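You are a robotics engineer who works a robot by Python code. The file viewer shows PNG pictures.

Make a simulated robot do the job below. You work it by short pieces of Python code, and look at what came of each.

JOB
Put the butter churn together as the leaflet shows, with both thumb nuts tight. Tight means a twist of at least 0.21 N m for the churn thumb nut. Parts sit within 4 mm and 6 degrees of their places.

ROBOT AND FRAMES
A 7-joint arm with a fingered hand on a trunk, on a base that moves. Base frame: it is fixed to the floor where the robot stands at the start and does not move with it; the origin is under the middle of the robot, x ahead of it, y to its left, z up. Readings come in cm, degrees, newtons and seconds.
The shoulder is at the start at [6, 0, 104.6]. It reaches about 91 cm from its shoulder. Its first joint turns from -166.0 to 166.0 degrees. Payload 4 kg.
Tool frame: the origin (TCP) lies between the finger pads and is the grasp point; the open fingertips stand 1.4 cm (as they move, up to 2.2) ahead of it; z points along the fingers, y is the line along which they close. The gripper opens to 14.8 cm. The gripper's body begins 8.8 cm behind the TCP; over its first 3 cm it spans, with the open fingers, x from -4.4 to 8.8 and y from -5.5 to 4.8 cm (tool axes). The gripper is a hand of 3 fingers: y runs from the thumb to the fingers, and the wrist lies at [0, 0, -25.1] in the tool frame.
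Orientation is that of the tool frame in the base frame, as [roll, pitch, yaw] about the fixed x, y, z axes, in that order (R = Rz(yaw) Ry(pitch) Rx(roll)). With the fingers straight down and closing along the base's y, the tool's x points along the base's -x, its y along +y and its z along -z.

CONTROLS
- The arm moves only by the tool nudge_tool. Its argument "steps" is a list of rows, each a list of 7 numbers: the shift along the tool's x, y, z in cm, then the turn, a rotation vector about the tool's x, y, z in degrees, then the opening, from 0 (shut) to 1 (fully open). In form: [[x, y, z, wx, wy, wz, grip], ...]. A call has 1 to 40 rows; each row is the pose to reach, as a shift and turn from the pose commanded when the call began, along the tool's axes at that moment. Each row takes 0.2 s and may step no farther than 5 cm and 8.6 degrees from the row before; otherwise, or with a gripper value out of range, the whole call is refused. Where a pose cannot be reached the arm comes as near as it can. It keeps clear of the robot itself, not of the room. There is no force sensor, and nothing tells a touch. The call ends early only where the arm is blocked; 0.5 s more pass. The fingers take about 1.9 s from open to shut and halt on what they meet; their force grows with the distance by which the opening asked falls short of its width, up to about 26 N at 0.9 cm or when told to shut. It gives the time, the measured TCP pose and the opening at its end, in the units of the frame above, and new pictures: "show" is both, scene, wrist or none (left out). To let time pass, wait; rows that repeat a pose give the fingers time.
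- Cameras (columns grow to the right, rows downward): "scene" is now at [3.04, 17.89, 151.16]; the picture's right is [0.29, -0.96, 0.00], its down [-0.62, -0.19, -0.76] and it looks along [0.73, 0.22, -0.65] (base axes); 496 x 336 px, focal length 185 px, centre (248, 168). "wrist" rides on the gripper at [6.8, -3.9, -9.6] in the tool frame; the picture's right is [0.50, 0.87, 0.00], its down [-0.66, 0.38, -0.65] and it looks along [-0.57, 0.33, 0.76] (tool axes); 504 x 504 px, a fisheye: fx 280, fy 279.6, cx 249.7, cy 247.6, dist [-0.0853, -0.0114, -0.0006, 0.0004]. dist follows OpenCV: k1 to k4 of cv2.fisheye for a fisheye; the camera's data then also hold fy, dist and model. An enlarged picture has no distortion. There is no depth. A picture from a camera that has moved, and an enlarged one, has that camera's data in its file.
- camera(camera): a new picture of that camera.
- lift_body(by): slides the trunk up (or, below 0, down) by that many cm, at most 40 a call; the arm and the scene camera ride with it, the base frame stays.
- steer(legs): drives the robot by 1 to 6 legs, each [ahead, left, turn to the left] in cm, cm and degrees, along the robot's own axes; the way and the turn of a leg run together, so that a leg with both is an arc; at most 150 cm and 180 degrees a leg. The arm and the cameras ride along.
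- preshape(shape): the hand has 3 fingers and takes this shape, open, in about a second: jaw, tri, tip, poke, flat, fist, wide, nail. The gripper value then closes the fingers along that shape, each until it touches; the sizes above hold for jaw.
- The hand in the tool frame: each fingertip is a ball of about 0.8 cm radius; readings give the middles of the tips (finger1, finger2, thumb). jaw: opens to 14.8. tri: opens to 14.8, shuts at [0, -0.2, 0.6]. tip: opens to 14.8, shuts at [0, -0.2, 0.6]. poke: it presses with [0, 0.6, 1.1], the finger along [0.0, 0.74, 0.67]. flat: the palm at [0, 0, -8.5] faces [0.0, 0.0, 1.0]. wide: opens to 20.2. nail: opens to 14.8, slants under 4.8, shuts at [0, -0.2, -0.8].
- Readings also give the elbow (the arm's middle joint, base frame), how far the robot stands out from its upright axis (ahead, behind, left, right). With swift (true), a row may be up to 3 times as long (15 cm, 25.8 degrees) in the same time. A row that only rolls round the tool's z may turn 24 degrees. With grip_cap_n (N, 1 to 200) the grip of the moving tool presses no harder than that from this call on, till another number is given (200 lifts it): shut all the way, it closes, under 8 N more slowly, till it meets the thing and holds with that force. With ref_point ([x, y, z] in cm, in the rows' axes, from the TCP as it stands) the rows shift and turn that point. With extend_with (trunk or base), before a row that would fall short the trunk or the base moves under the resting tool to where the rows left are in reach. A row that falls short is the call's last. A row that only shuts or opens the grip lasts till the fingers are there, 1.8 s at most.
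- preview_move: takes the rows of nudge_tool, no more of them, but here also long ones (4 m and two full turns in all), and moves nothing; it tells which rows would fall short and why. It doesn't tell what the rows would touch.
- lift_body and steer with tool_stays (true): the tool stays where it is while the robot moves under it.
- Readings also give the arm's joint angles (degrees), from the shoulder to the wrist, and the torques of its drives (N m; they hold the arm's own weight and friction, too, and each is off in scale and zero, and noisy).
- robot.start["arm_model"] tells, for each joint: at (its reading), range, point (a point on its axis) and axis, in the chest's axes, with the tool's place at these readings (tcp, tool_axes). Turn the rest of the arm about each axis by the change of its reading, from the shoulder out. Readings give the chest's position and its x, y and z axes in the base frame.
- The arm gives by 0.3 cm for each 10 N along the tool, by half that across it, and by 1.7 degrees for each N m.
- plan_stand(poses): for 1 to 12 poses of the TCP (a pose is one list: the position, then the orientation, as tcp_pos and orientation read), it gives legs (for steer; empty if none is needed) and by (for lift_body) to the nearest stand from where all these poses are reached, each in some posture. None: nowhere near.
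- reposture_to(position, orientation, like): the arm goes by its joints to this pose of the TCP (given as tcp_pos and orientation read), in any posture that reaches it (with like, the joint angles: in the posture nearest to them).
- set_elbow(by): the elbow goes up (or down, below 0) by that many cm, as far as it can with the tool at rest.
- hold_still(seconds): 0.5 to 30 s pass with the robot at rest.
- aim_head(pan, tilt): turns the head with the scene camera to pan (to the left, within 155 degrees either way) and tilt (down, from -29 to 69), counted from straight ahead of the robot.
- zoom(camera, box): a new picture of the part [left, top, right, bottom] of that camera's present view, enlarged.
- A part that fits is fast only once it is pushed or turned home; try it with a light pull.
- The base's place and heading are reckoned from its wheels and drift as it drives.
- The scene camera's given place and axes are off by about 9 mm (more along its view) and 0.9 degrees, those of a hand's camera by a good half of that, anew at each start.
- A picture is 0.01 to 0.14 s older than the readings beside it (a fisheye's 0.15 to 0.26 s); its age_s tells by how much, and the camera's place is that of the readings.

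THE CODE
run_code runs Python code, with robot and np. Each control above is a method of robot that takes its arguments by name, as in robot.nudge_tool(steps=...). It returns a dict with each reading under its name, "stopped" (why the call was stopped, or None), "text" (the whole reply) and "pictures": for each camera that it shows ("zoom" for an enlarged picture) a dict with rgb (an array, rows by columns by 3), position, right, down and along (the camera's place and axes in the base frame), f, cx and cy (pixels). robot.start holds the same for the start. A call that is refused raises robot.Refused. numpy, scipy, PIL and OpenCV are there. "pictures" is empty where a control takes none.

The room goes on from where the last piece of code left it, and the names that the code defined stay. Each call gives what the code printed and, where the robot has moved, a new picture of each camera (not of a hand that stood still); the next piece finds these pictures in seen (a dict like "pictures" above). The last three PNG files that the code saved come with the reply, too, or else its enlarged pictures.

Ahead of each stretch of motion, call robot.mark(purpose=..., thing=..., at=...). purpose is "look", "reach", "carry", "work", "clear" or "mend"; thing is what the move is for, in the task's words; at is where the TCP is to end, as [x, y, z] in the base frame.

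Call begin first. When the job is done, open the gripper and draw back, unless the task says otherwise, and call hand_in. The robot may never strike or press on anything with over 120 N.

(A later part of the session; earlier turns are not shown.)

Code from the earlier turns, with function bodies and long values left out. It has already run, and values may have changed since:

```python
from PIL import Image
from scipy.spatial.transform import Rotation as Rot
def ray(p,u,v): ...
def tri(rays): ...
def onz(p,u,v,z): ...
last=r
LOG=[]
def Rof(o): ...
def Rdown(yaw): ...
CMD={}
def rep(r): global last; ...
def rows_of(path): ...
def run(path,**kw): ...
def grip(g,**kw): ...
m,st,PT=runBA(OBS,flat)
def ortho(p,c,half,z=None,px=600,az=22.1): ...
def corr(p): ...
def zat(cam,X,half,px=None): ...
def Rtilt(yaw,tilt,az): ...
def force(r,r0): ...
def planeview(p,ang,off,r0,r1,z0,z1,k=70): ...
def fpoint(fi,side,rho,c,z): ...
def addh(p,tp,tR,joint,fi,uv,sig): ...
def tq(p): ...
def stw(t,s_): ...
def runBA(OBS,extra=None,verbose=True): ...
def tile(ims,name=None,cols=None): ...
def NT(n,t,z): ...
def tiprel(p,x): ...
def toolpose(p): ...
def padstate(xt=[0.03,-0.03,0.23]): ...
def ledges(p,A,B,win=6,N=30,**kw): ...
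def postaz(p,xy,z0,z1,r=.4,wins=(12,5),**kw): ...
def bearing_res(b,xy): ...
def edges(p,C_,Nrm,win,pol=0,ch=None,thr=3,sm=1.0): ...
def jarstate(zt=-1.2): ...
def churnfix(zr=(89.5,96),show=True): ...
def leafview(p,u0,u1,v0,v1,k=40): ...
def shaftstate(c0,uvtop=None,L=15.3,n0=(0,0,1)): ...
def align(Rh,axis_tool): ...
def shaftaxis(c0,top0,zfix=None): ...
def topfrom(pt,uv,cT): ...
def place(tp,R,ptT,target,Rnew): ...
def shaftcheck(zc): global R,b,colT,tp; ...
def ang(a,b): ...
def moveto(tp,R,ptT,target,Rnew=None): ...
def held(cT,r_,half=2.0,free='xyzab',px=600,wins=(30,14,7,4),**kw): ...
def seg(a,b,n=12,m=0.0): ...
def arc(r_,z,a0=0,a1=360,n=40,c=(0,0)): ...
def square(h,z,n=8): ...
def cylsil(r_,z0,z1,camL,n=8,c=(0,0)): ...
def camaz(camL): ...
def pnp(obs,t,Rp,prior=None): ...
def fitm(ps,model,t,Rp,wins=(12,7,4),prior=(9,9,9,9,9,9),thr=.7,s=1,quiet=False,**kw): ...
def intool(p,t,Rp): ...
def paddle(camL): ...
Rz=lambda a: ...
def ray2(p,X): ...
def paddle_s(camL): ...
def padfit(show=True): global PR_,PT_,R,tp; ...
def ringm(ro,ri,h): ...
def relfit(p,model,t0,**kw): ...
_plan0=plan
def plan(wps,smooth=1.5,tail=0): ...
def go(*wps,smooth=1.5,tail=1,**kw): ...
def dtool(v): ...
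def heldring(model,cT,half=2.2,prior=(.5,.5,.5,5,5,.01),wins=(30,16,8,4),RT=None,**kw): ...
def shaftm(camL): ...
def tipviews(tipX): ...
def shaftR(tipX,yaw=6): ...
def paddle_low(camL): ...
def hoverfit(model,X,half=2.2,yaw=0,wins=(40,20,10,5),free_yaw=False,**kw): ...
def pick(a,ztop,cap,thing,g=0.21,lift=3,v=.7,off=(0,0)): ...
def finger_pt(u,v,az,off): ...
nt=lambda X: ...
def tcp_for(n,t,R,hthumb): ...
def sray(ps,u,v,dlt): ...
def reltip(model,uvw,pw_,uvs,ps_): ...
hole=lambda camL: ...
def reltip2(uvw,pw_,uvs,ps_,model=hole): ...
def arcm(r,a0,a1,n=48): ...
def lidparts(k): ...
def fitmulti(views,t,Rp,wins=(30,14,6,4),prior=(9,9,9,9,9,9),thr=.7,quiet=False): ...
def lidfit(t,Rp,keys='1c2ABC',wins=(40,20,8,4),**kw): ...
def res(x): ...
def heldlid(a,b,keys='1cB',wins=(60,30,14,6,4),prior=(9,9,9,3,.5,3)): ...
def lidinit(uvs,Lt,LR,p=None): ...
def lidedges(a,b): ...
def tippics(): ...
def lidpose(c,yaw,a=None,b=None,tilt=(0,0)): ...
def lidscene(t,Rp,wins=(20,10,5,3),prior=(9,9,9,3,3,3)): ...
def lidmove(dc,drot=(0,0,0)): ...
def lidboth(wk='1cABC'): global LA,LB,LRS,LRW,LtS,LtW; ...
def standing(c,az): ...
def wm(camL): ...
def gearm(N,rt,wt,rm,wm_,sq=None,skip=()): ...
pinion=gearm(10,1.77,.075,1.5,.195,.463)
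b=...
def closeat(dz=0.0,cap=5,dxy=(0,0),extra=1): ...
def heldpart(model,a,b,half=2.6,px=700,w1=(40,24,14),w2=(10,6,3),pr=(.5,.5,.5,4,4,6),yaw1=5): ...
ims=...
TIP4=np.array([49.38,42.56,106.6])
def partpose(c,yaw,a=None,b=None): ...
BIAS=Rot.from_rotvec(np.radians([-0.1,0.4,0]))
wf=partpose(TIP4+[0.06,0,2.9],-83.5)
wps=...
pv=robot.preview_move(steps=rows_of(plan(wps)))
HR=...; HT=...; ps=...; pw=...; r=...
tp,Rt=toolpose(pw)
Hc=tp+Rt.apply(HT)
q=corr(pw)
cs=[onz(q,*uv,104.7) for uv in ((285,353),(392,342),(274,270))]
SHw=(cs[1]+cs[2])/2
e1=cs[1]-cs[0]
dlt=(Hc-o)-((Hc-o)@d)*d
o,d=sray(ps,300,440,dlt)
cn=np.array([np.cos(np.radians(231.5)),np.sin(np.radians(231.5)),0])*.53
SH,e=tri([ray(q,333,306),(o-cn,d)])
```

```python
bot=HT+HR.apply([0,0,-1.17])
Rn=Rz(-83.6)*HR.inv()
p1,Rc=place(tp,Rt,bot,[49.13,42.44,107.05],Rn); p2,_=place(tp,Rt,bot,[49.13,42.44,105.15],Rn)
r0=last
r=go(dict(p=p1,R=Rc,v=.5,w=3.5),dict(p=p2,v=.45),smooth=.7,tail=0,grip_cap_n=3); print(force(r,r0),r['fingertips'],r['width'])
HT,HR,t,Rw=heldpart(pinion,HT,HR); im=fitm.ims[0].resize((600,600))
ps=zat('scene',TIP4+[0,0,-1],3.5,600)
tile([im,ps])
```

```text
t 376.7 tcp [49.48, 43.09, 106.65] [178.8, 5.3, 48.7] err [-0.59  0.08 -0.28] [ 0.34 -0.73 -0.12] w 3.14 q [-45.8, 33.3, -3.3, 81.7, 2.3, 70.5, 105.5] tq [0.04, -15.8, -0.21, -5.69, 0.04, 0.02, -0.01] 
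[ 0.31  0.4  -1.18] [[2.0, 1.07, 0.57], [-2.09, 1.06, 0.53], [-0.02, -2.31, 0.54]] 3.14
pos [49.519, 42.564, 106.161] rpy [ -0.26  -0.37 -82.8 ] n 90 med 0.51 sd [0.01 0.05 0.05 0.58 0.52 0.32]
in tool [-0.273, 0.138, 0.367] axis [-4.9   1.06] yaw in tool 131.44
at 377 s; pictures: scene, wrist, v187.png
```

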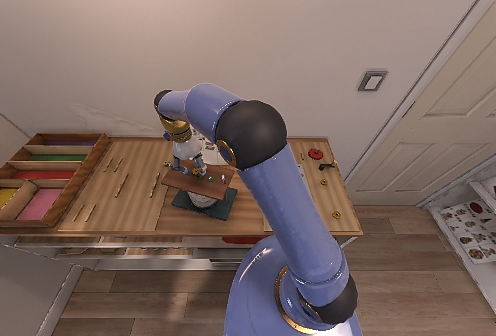

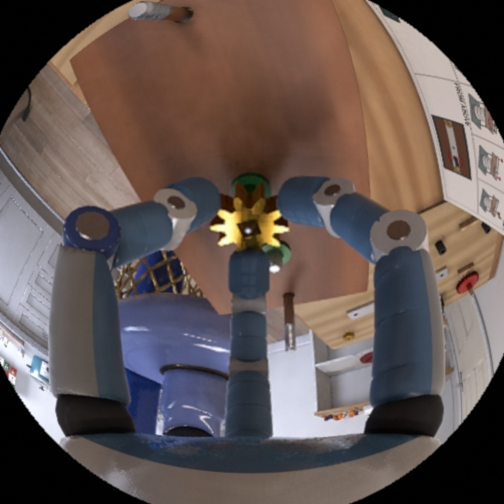

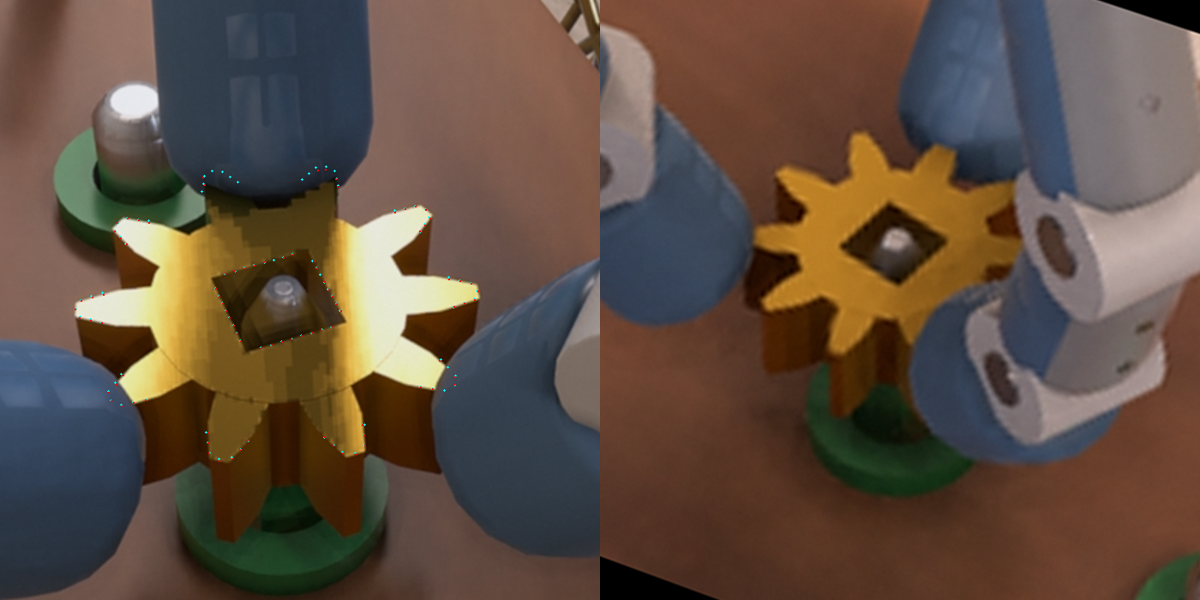

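```python
import inspect
print(last['tcp_pos'],last['orientation'],HT,HR.as_euler('xyz',degrees=True))
HT2,HR2,t_,Rw_=heldpart(pinion,HT,HR)
tile([heldpart.p,fitm.ims[0],zat('scene',np.array([49.4,42.6,105.5]),5,600)])
```

```text
[49.48, 43.09, 106.65] [178.8, 5.3, 48.7] [-0.27  0.14  0.37] [-177.03   -4.05  131.44]
pos [49.516, 42.576, 106.167] rpy [ -0.36  -0.03 -82.98] n 92 med 0.49 sd [0.01 0.04 0.05 0.54 0.51 0.31]
in tool [-0.266, 0.128, 0.36] axis [-5.05  1.39] yaw in tool 131.6
at 377 s; pictures: v188.png
```

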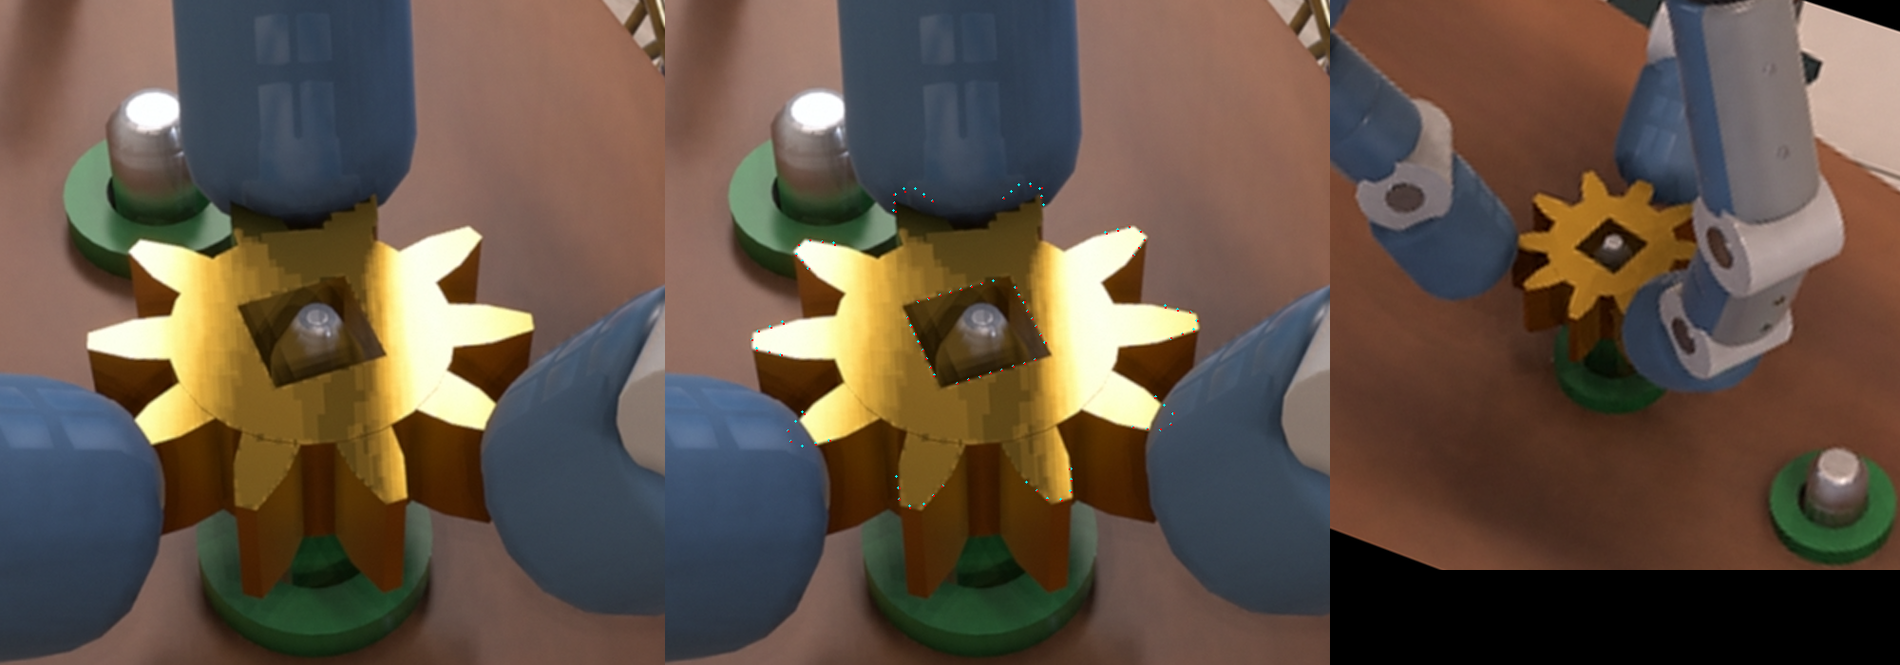

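```python
robot.mark(purpose='carry',thing='pinion',at=[49.5,43.1,105.2])
r0=last
r=go(dict(d=[0,0,-0.85],R=Rz(-0.6)*CMD['R'],v=1.5),tail=1)
HT2,HR2,t_,Rw_=heldpart(pinion,HT,HR)
tile([heldpart.p,fitm.ims[0],zat('scene',np.array([49.4,42.6,105.0]),5,600)])
```

```text
t 377.6 tcp [49.44, 42.91, 105.79] [178.7, 5.3, 48.2] err [-0.63 -0.1  -0.29] [ 0.27 -0.8  -0.01] w 3.13 q [-45.8, 33.7, -3.4, 82.4, 2.4, 69.4, 105.9] tq [-0.14, -15.17, -0.3, -5.81, 0.05, 0.01, 0.01] 
pos [49.494, 42.579, 105.477] rpy [ -0.08   0.27 -84.57] n 81 med 0.64 sd [0.01 0.05 0.06 0.56 0.5  0.31]
in tool [-0.303, 0.128, 0.377] axis [-5.39  1.49] yaw in tool 132.64
at 378 s; pictures: scene, wrist, v189.png
```

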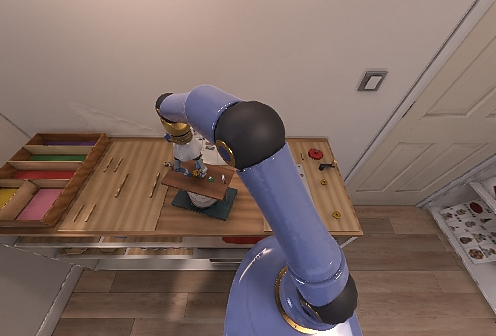

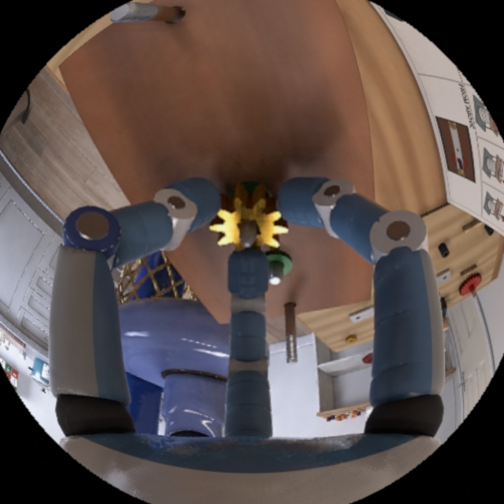

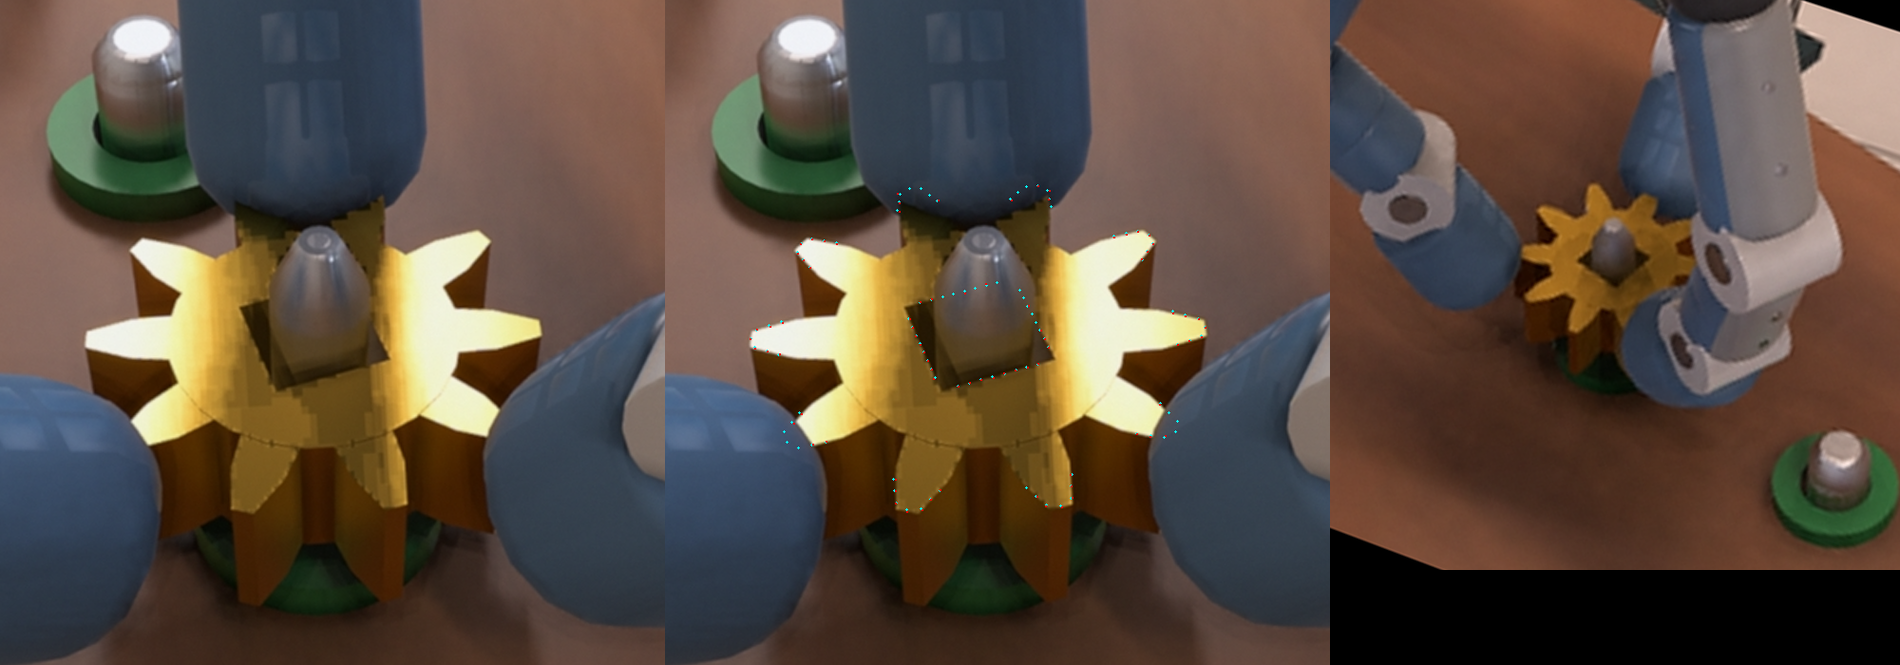

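```python
r=go(dict(d=[0,0,-0.68],v=1.5),tail=1)
HT2,HR2,t_,Rw_=heldpart(pinion,HT2,HR2)
tile([heldpart.p,fitm.ims[0],zat('scene',np.array([49.4,42.6,104.5]),5,600)])
```

```text
t 378.7 tcp [49.37, 42.83, 104.99] [178.7, 5.3, 48.2] err [-0.7  -0.18 -0.41] [ 0.27 -0.8  -0.01] w 3.13 q [-45.9, 34.1, -3.4, 83.2, 2.5, 68.2, 105.9] tq [0.25, -16.31, -0.27, -5.57, 0.04, 0.06, -0.03] 
pos [49.405, 42.469, 104.644] rpy [  0.02   0.75 -83.47] n 89 med 0.63 sd [0.01 0.05 0.06 0.51 0.52 0.31]
in tool [-0.295, 0.112, 0.375] axis [-5.72  1.69] yaw in tool 131.6
at 379 s; pictures: scene, wrist, v190.png
```

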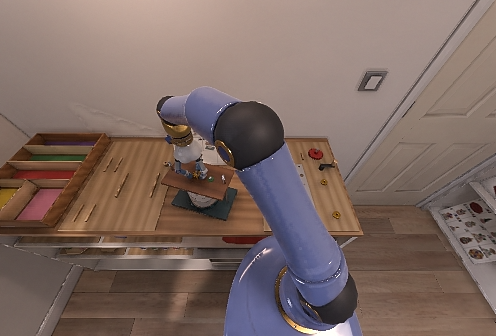

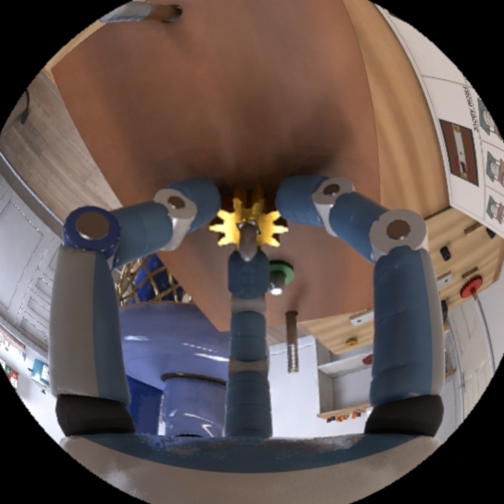

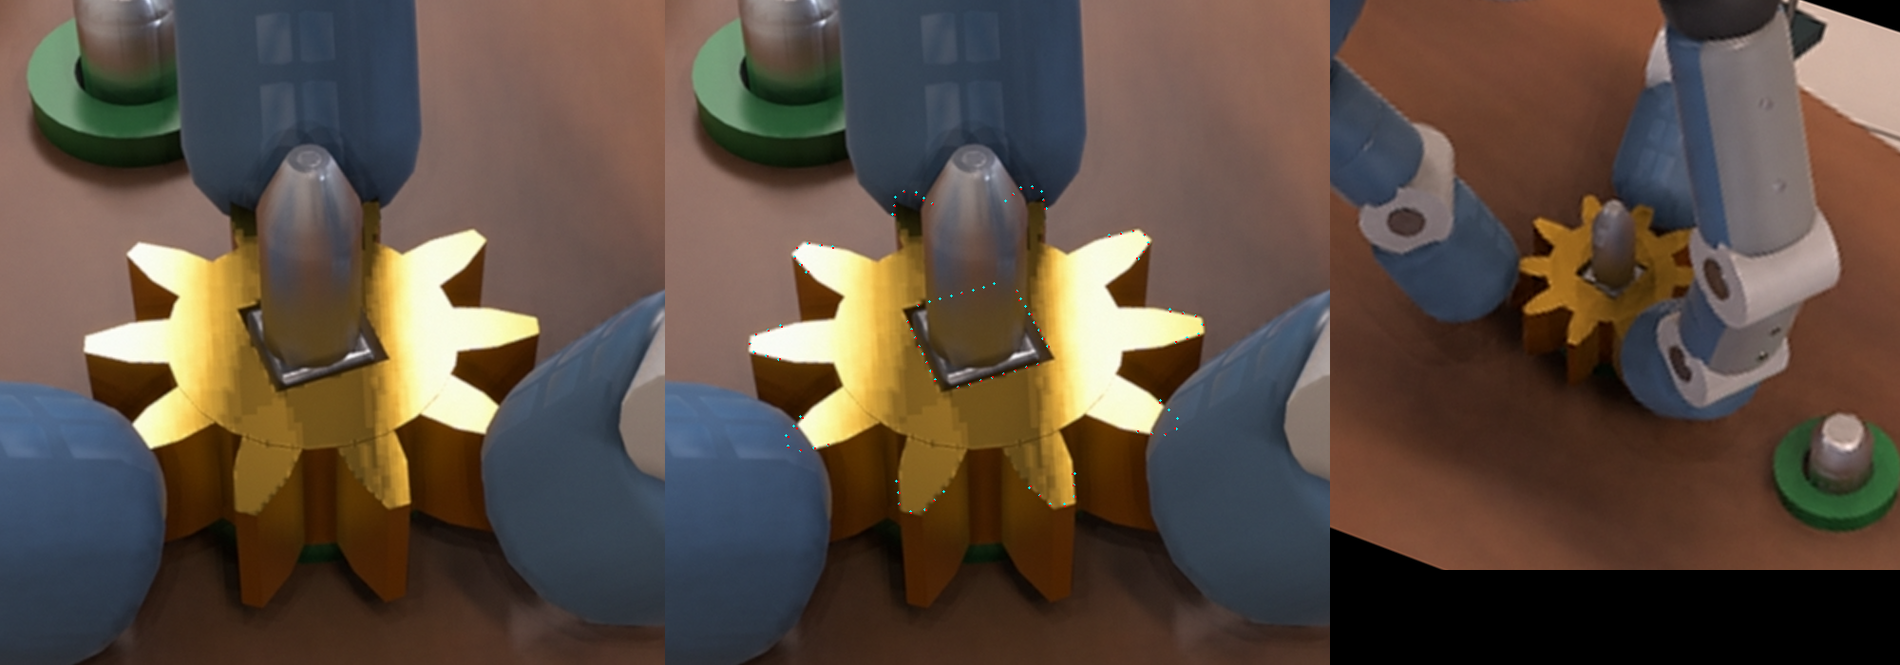

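```python
pg=zat('scene',np.array([94.15,2.38,88.5]),7,900)
pc=zat('scene',NT(79,-33,89),9,900)
tile([pg,pc])
print(PT.keys())
```

```text
dict_keys(['trayFR', 'trayFL', 'tabFR', 'nut1', 'nut2', 'blue1', 'green1', 'pad1', 'pad2', 'br1', 'br2', 'br3', 'br4', 'geartop', 'pin', 'leafBR', 'green2', 'blue2', 'blk1', 'blk2', 'ltFL', 'ltFR', 'yel', 'lid1', 'lidc', 'lid2', 'lidA', 'lidB', 'lidC', 'lidD', 'stud', 'shtop', 'boss', 'pLtop', 'leafBL', 'bFR', 'bBR', 'bBL', 'pRtop', 'ltBL', 'pad', 'gas', 'ring'])
at 379 s; pictures: v191.png
```

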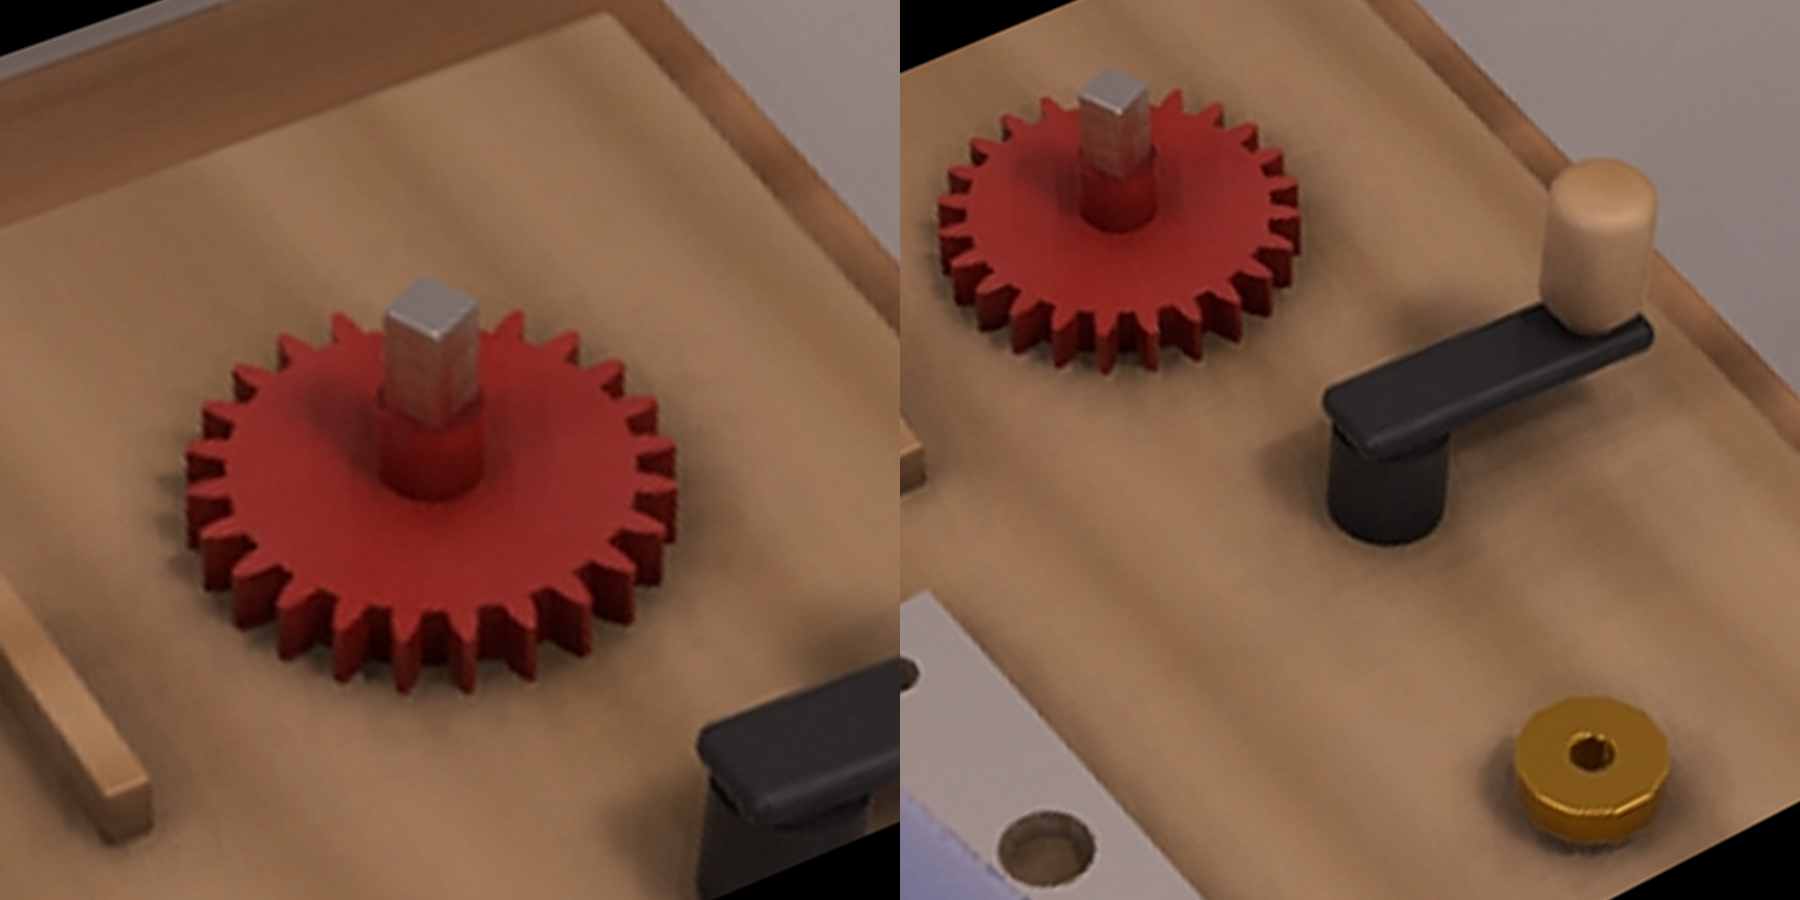

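```python
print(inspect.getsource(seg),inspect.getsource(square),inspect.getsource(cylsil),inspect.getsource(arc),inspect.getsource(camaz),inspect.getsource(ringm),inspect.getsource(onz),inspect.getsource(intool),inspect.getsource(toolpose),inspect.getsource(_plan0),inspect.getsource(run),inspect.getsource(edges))
tile([ortho(pg,[94.15,2.38],5,z=88.12,px=900,az=0),ortho(pg,[94.15,2.38],2,z=91.43,px=900,az=0)])
```

```text
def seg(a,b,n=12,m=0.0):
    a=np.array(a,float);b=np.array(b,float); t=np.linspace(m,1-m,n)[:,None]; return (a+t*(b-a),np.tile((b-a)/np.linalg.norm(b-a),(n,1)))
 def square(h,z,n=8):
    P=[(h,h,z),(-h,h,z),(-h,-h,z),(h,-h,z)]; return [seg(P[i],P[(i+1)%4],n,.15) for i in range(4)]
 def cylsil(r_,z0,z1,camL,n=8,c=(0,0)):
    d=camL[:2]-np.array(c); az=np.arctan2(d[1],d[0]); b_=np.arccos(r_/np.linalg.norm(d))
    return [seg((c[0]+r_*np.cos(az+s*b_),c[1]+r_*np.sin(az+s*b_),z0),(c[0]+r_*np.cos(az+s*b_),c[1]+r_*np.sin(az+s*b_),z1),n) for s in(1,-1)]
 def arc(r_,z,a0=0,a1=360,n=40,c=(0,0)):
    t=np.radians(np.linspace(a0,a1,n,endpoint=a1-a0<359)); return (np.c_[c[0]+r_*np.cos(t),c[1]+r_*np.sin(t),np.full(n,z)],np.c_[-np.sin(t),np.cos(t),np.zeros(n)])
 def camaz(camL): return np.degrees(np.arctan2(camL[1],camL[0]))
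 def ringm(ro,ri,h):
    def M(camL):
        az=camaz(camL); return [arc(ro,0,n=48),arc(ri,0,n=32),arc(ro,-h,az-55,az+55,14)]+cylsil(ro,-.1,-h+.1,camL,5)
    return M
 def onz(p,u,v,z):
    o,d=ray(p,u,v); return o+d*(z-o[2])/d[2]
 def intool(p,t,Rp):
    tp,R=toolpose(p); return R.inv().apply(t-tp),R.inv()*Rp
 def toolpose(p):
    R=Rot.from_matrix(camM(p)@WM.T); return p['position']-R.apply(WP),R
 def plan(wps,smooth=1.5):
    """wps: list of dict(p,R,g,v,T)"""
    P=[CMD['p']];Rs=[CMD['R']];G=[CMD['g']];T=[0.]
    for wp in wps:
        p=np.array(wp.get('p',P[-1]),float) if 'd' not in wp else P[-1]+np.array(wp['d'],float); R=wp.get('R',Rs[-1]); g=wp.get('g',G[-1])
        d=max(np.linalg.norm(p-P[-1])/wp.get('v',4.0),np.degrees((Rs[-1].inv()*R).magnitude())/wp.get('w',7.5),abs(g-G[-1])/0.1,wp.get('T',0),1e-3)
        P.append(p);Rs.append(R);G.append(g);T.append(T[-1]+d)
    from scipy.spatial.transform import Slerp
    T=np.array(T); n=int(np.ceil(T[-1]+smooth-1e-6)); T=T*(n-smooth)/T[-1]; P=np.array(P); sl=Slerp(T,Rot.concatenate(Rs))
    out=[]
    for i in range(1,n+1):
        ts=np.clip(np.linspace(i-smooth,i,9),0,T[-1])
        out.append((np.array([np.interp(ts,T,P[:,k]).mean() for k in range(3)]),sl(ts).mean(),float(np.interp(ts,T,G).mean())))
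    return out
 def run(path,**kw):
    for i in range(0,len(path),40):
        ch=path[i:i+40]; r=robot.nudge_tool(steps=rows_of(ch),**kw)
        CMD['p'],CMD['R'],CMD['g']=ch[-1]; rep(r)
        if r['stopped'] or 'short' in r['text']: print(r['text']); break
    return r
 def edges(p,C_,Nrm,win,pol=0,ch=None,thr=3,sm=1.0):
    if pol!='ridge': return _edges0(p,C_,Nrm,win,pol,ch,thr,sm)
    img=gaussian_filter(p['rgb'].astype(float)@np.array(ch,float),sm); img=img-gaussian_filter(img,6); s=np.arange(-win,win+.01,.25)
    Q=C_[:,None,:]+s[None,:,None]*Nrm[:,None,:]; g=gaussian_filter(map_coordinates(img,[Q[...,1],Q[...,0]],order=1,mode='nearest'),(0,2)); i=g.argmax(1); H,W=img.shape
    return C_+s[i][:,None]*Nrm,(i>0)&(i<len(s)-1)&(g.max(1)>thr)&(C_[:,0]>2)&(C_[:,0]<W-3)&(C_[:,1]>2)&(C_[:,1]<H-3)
at 379 s; pictures: v192.png
```

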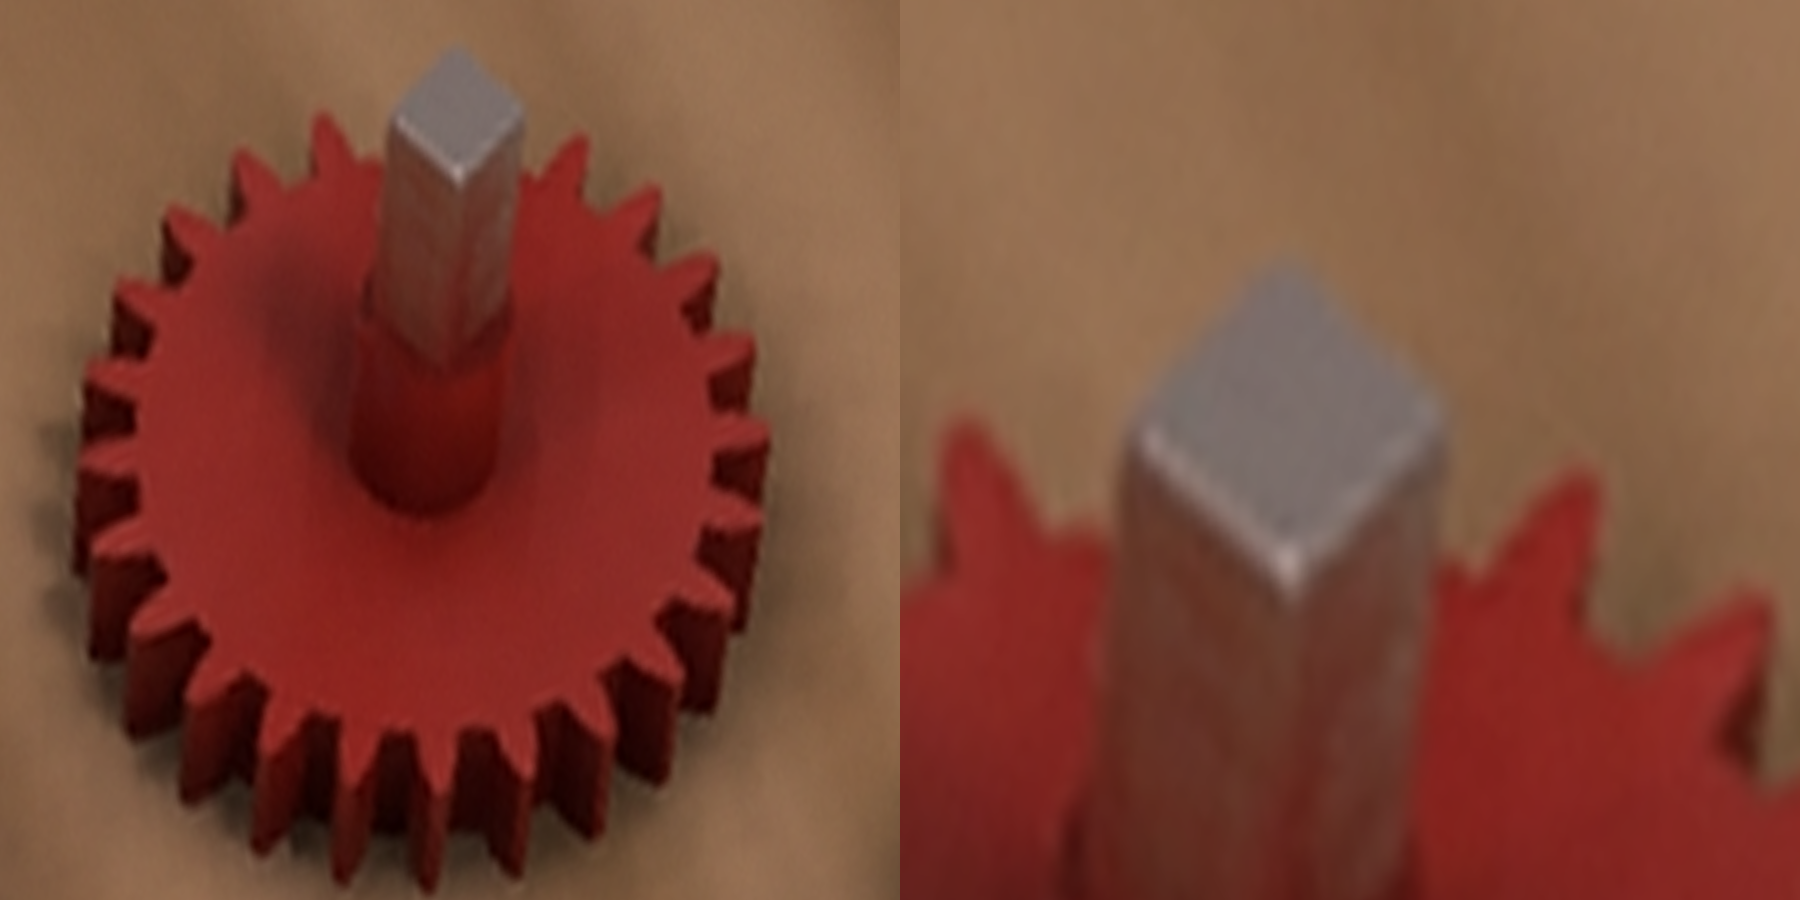

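```python
E=np.array([np.array(l['tcp_pos'])-l['cp'] for l in LOG[-3:]]);print(E)
CMD['p']=CMD['p']+E.mean(0); CMD['R']=Rof(last['orientation'])
GEAR=np.array([94.25,2.67,88.12])
robot.mark(purpose='clear',thing='pinion',at=[49.4,42.8,111.5])
r=grip(0.3)
up=[dict(d=[0.1,0.05,3.0],v=2.0),dict(p=[49.8,42.3,111.8],R=Rdown(52))]
wps=up+[dict(p=NT(64.5,13,112.5),R=Rdown(58)),dict(p=NT(71,-5,109),R=Rdown(66)),dict(p=NT(82,-21,101),R=Rdown(76),g=.25),dict(p=[GEAR[0],GEAR[1],96],R=Rdown(80)),dict(p=[GEAR[0],GEAR[1],93],v=2)]
print(robot.preview_move(steps=rows_of(plan(wps,tail=1)))['text'])
tile([zat('wrist',np.array([49.4,42.5,104.7]),3,700),zat('scene',np.array([49.4,42.6,104.5]),5,700)])
```

```text
[[-0.59  0.08 -0.28]
 [-0.63 -0.1  -0.29]
 [-0.7  -0.18 -0.41]]
t 380.1 tcp [49.38, 42.82, 105.01] [178.7, 5.3, 48.2] err [-0.05 -0.12 -0.06] [0. 0. 0.] w 4.36 q [-45.9, 34.0, -3.4, 83.2, 2.4, 68.2, 105.9] tq [0.06, -15.47, -0.22, -5.62, 0.04, 0.08, 0.0] 
tips [[2.61, 1.36, 0.54], [-2.6, 1.49, 0.57], [-0.02, -3.02, 0.62]]
every row is in reach
fingertips at the last pose, as now bent (base frame): [[96.1, 4.9, 92.4], [95.3, -0.2, 92.4], [91.3, 3.1, 92.4]]
at 380 s; pictures: scene, wrist, v193.png
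```

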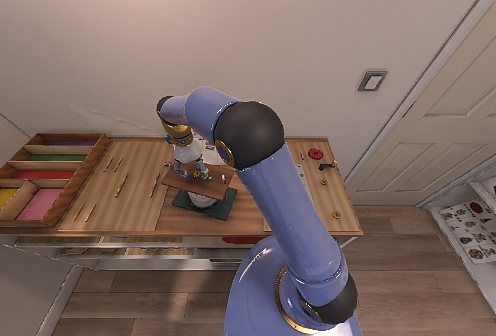

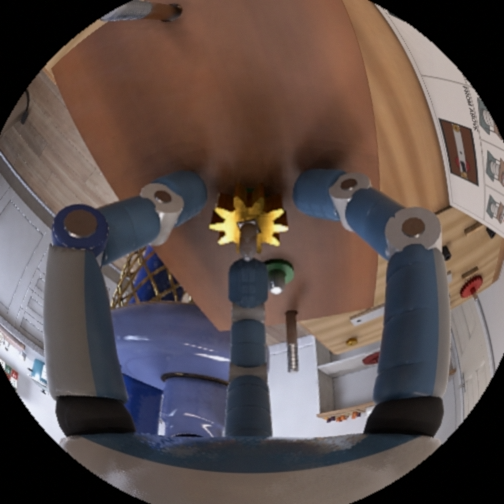

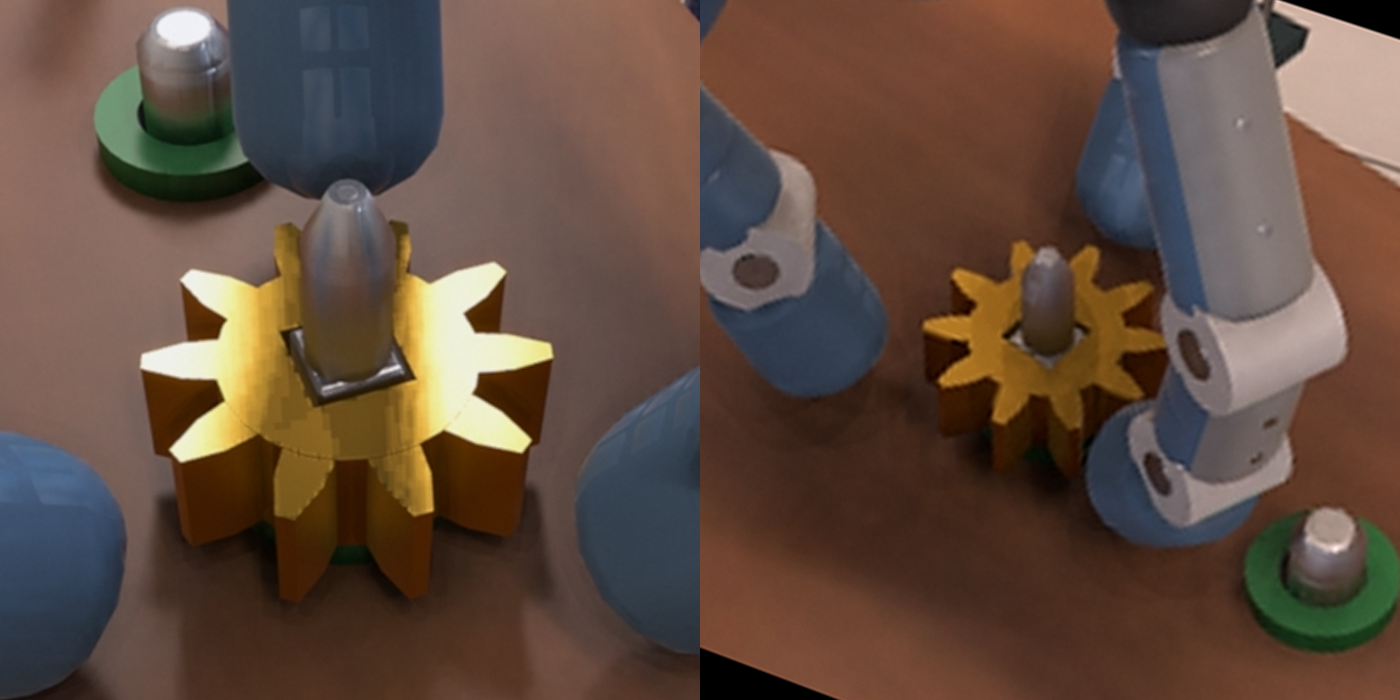

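```python
pw=zat('wrist',np.array([49.4,42.5,104.7]),3,700)
tP,RP=fitm(pw,pinion,[49.4,42.5,104.7],Rz(-83.5),wins=(24,12,6,3),prior=(1,1,.1,.01,.01,5))
pw2=zat('wrist',np.array([49.95,37.5,104.2]),2,700)
studm=lambda camL:[arc(.35,0,n=24)]+cylsil(.5,-.5,-1.1,camL,8)
tS,_=fitm(pw2,studm,[49.9,37.45,104.75],Rz(0),wins=(30,14,6,3),prior=(1,1,.1,.01,.01,.01)); im=fitm.ims[0]
print(tS-tP,np.linalg.norm((tS-tP)[:2]),np.degrees(np.arctan2(*(tS-tP)[1::-1])))
robot.mark(purpose='clear',thing='pinion',at=[49.8,42.3,111.8])
wps1=plan(wps,tail=1)
k=next(i for i,w in enumerate(wps1) if w[0][2]>111)
r=run(wps1[:k+1])
robot.mark(purpose='reach',thing='red gear',at=[94.25,2.67,89.6])
r=run(wps1[k+1:])
pgw=zat('wrist',GEAR+[0,0,1],5.5,900); tile([im,pgw])
```

```text
pos [49.424, 42.497, 104.63] rpy [  0.     0.   -83.52] n 93 med 0.57 sd [0.01 0.03 0.04 0.01 0.01 0.22]
pos [49.996, 37.657, 104.748] rpy [-0.  0.  0.] n 19 med 0.82 sd [0.01 0.12 0.09 0.01 0.01 0.01]
[ 0.57 -4.84  0.12] 4.874084481748595 -83.25673867319259
t 381.6 tcp [51.52, 40.07, 111.73] [179.9, -0.1, 53.9] err [ 0.   -0.19 -0.28] [ 0.05 -0.15 -0.11] w 4.43 q [-42.8, 23.5, -3.4, 87.6, 1.3, 68.8, 97.7] tq [0.42, -13.29, 0.0, -5.75, 0.1, -0.08, -0.05] 
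t 385.8 tcp [94.51, 2.67, 93.05] [-179.9, 0.0, 79.8] err [0.26 0.   0.05] [ 0.02  0.1  -0.2 ] w 3.63 q [15.7, 73.0, -6.6, 30.5, 6.5, 76.6, 13.2] tq [0.24, -20.82, -0.46, -6.06, 0.04, 0.02, 0.0]
at 386 s; pictures: scene, wrist, v194.png
```

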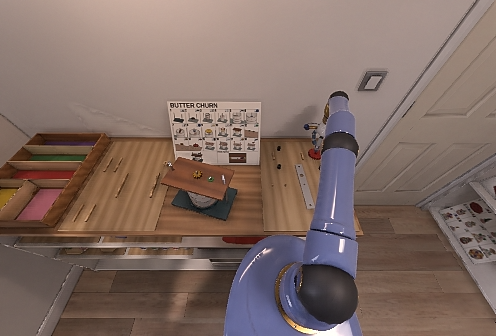

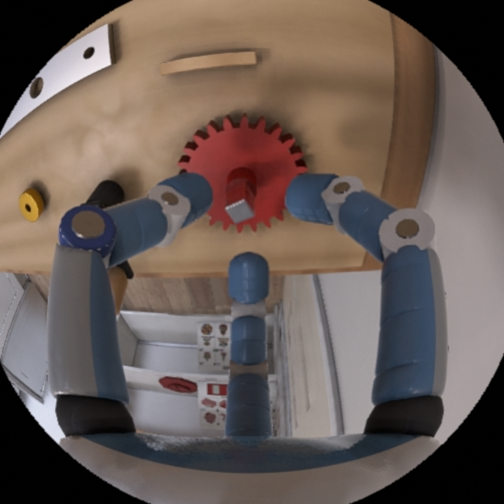

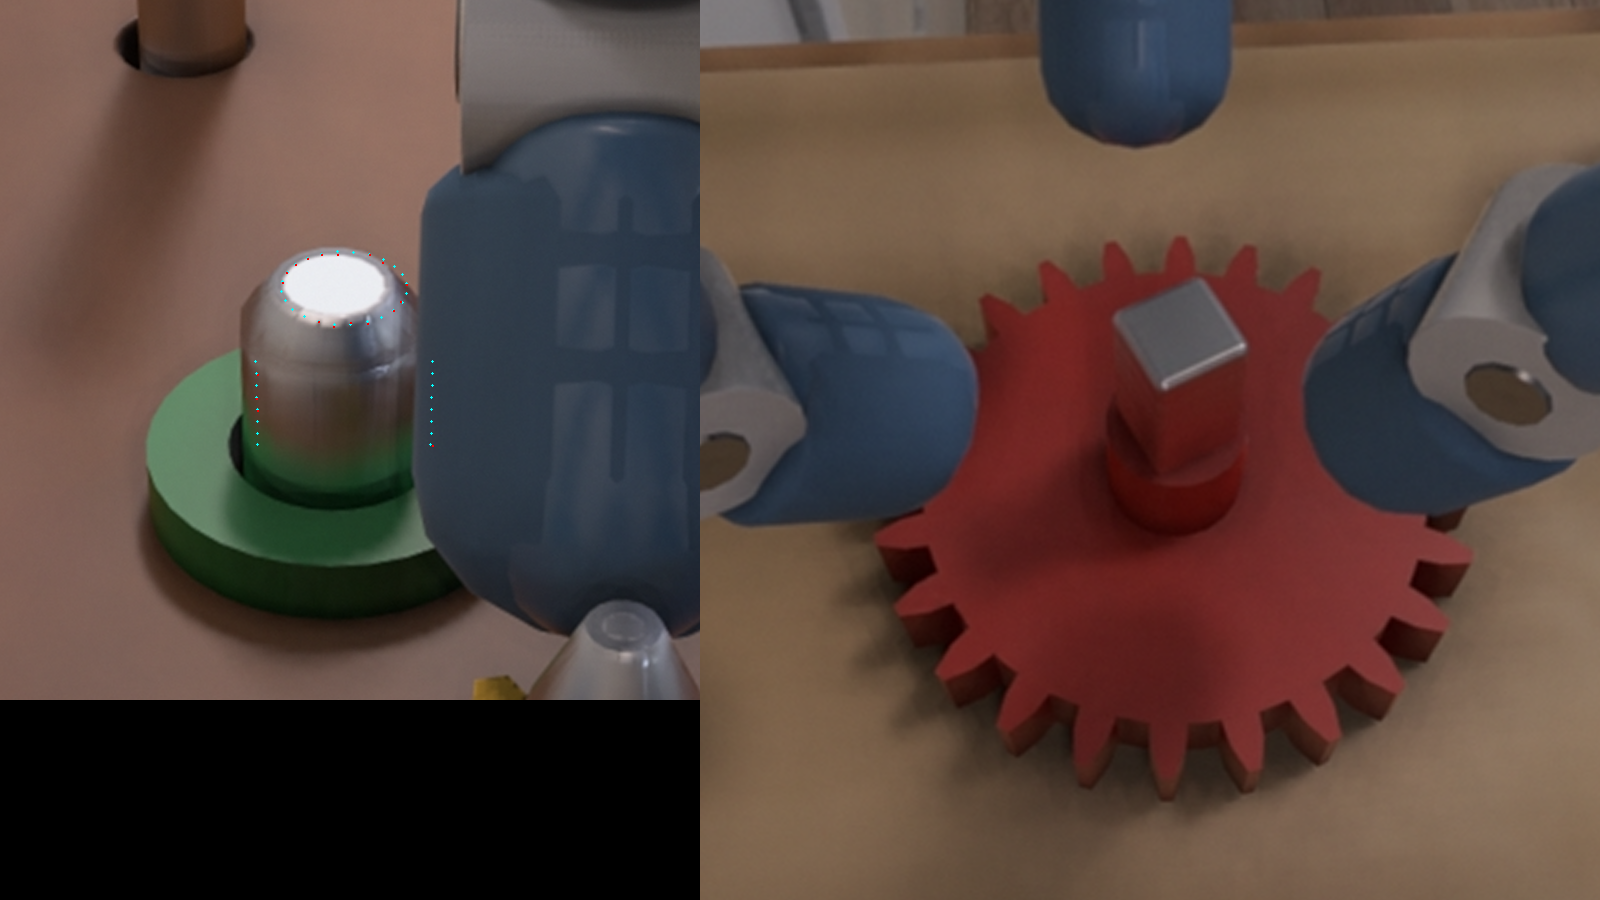

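```python
g24=gearm(24,3.87,.065,3.6,.19)
def redgear(camL):
    az=camaz(camL)
    return g24(camL)+square(.5,3.28,5)+[arc(.85,0,az-60,az+60,10)]
tG,RG=fitm(pgw,redgear,GEAR,Rz(46.7),wins=(20,10),prior=(1,1,.05,.01,.01,3),quiet=True)
tG,RG=fitm(pgw,redgear,tG,RG,wins=(6,3),prior=(1,1,1,.01,.01,3)); im1=fitm.ims[0]
print(intool(pgw,tG,RG)[0])
ps=zat('scene',np.array([49.7,39.5,104.5]),6,900)
tPs,RPs=fitm(ps,pinion,[49.38,42.6,104.72],Rz(-83.5),wins=(14,8,4),prior=(1,1,.02,.01,.01,5)); im2=fitm.ims[0]
tile([im1,im2])
```

```text
pos [94.113, 2.577, 88.186] rpy [-0.    0.   44.86] n 87 med 0.82 sd [0.01 0.03 0.06 0.01 0.01 0.13]
[-0.18 -0.26  4.8 ]
pos [49.437, 42.736, 104.719] rpy [ -0.    -0.   -83.58] n 90 med 0.9 sd [0.01 0.02 0.02 0.01 0.01 0.33]
at 386 s; pictures: v195.png
```

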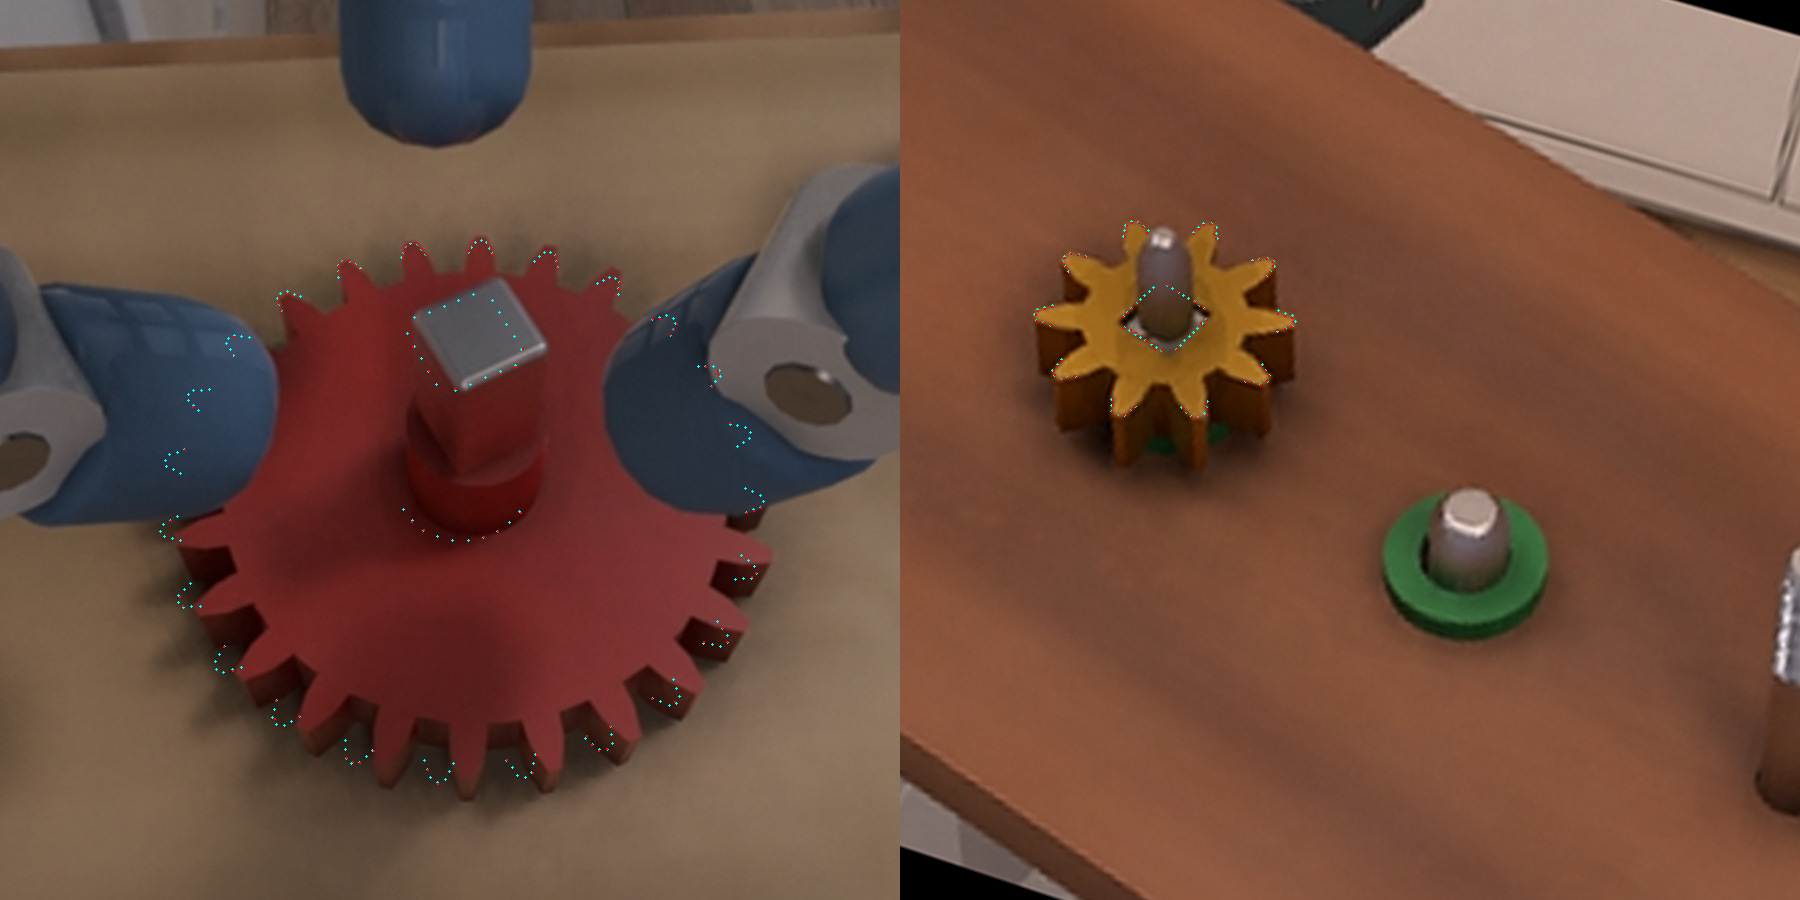

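```python
X0=onz(pgw,481,333,91.43); print(X0)
tG,RG=fitm(pgw,redgear,[X0[0],X0[1],88.12],Rz(46.7),wins=(10,7),prior=(1,1,.2,.01,.01,3),quiet=True)
tG,RG=fitm(pgw,redgear,tG,RG,wins=(6,3),prior=(1,1,1,.01,.01,3)); im1=fitm.ims[0]
print(intool(pgw,tG,RG)[0])
studm=lambda camL:[arc(.30,0,n=24)]+cylsil(.5,-.6,-1.1,camL,8)
Xs=onz(ps,570,510,104.75); print(Xs,Xs-tPs,np.linalg.norm((Xs-tPs)[:2]),np.degrees(np.arctan2(*(Xs-tPs)[1::-1])))
tile([im1.resize((1400,1400),Image.LANCZOS)])
```

```text
[94.75  2.75 91.43]
pos [94.717, 2.797, 88.227] rpy [-0.   -0.   45.85] n 76 med 0.96 sd [0.01 0.02 0.05 0.01 0.01 0.16]
[0.14 0.3  4.76]
[ 59.84  24.36 104.75] [ 10.4  -18.38   0.03] 21.116398264881802 -60.486453679103754
at 386 s; pictures: v196.png
```

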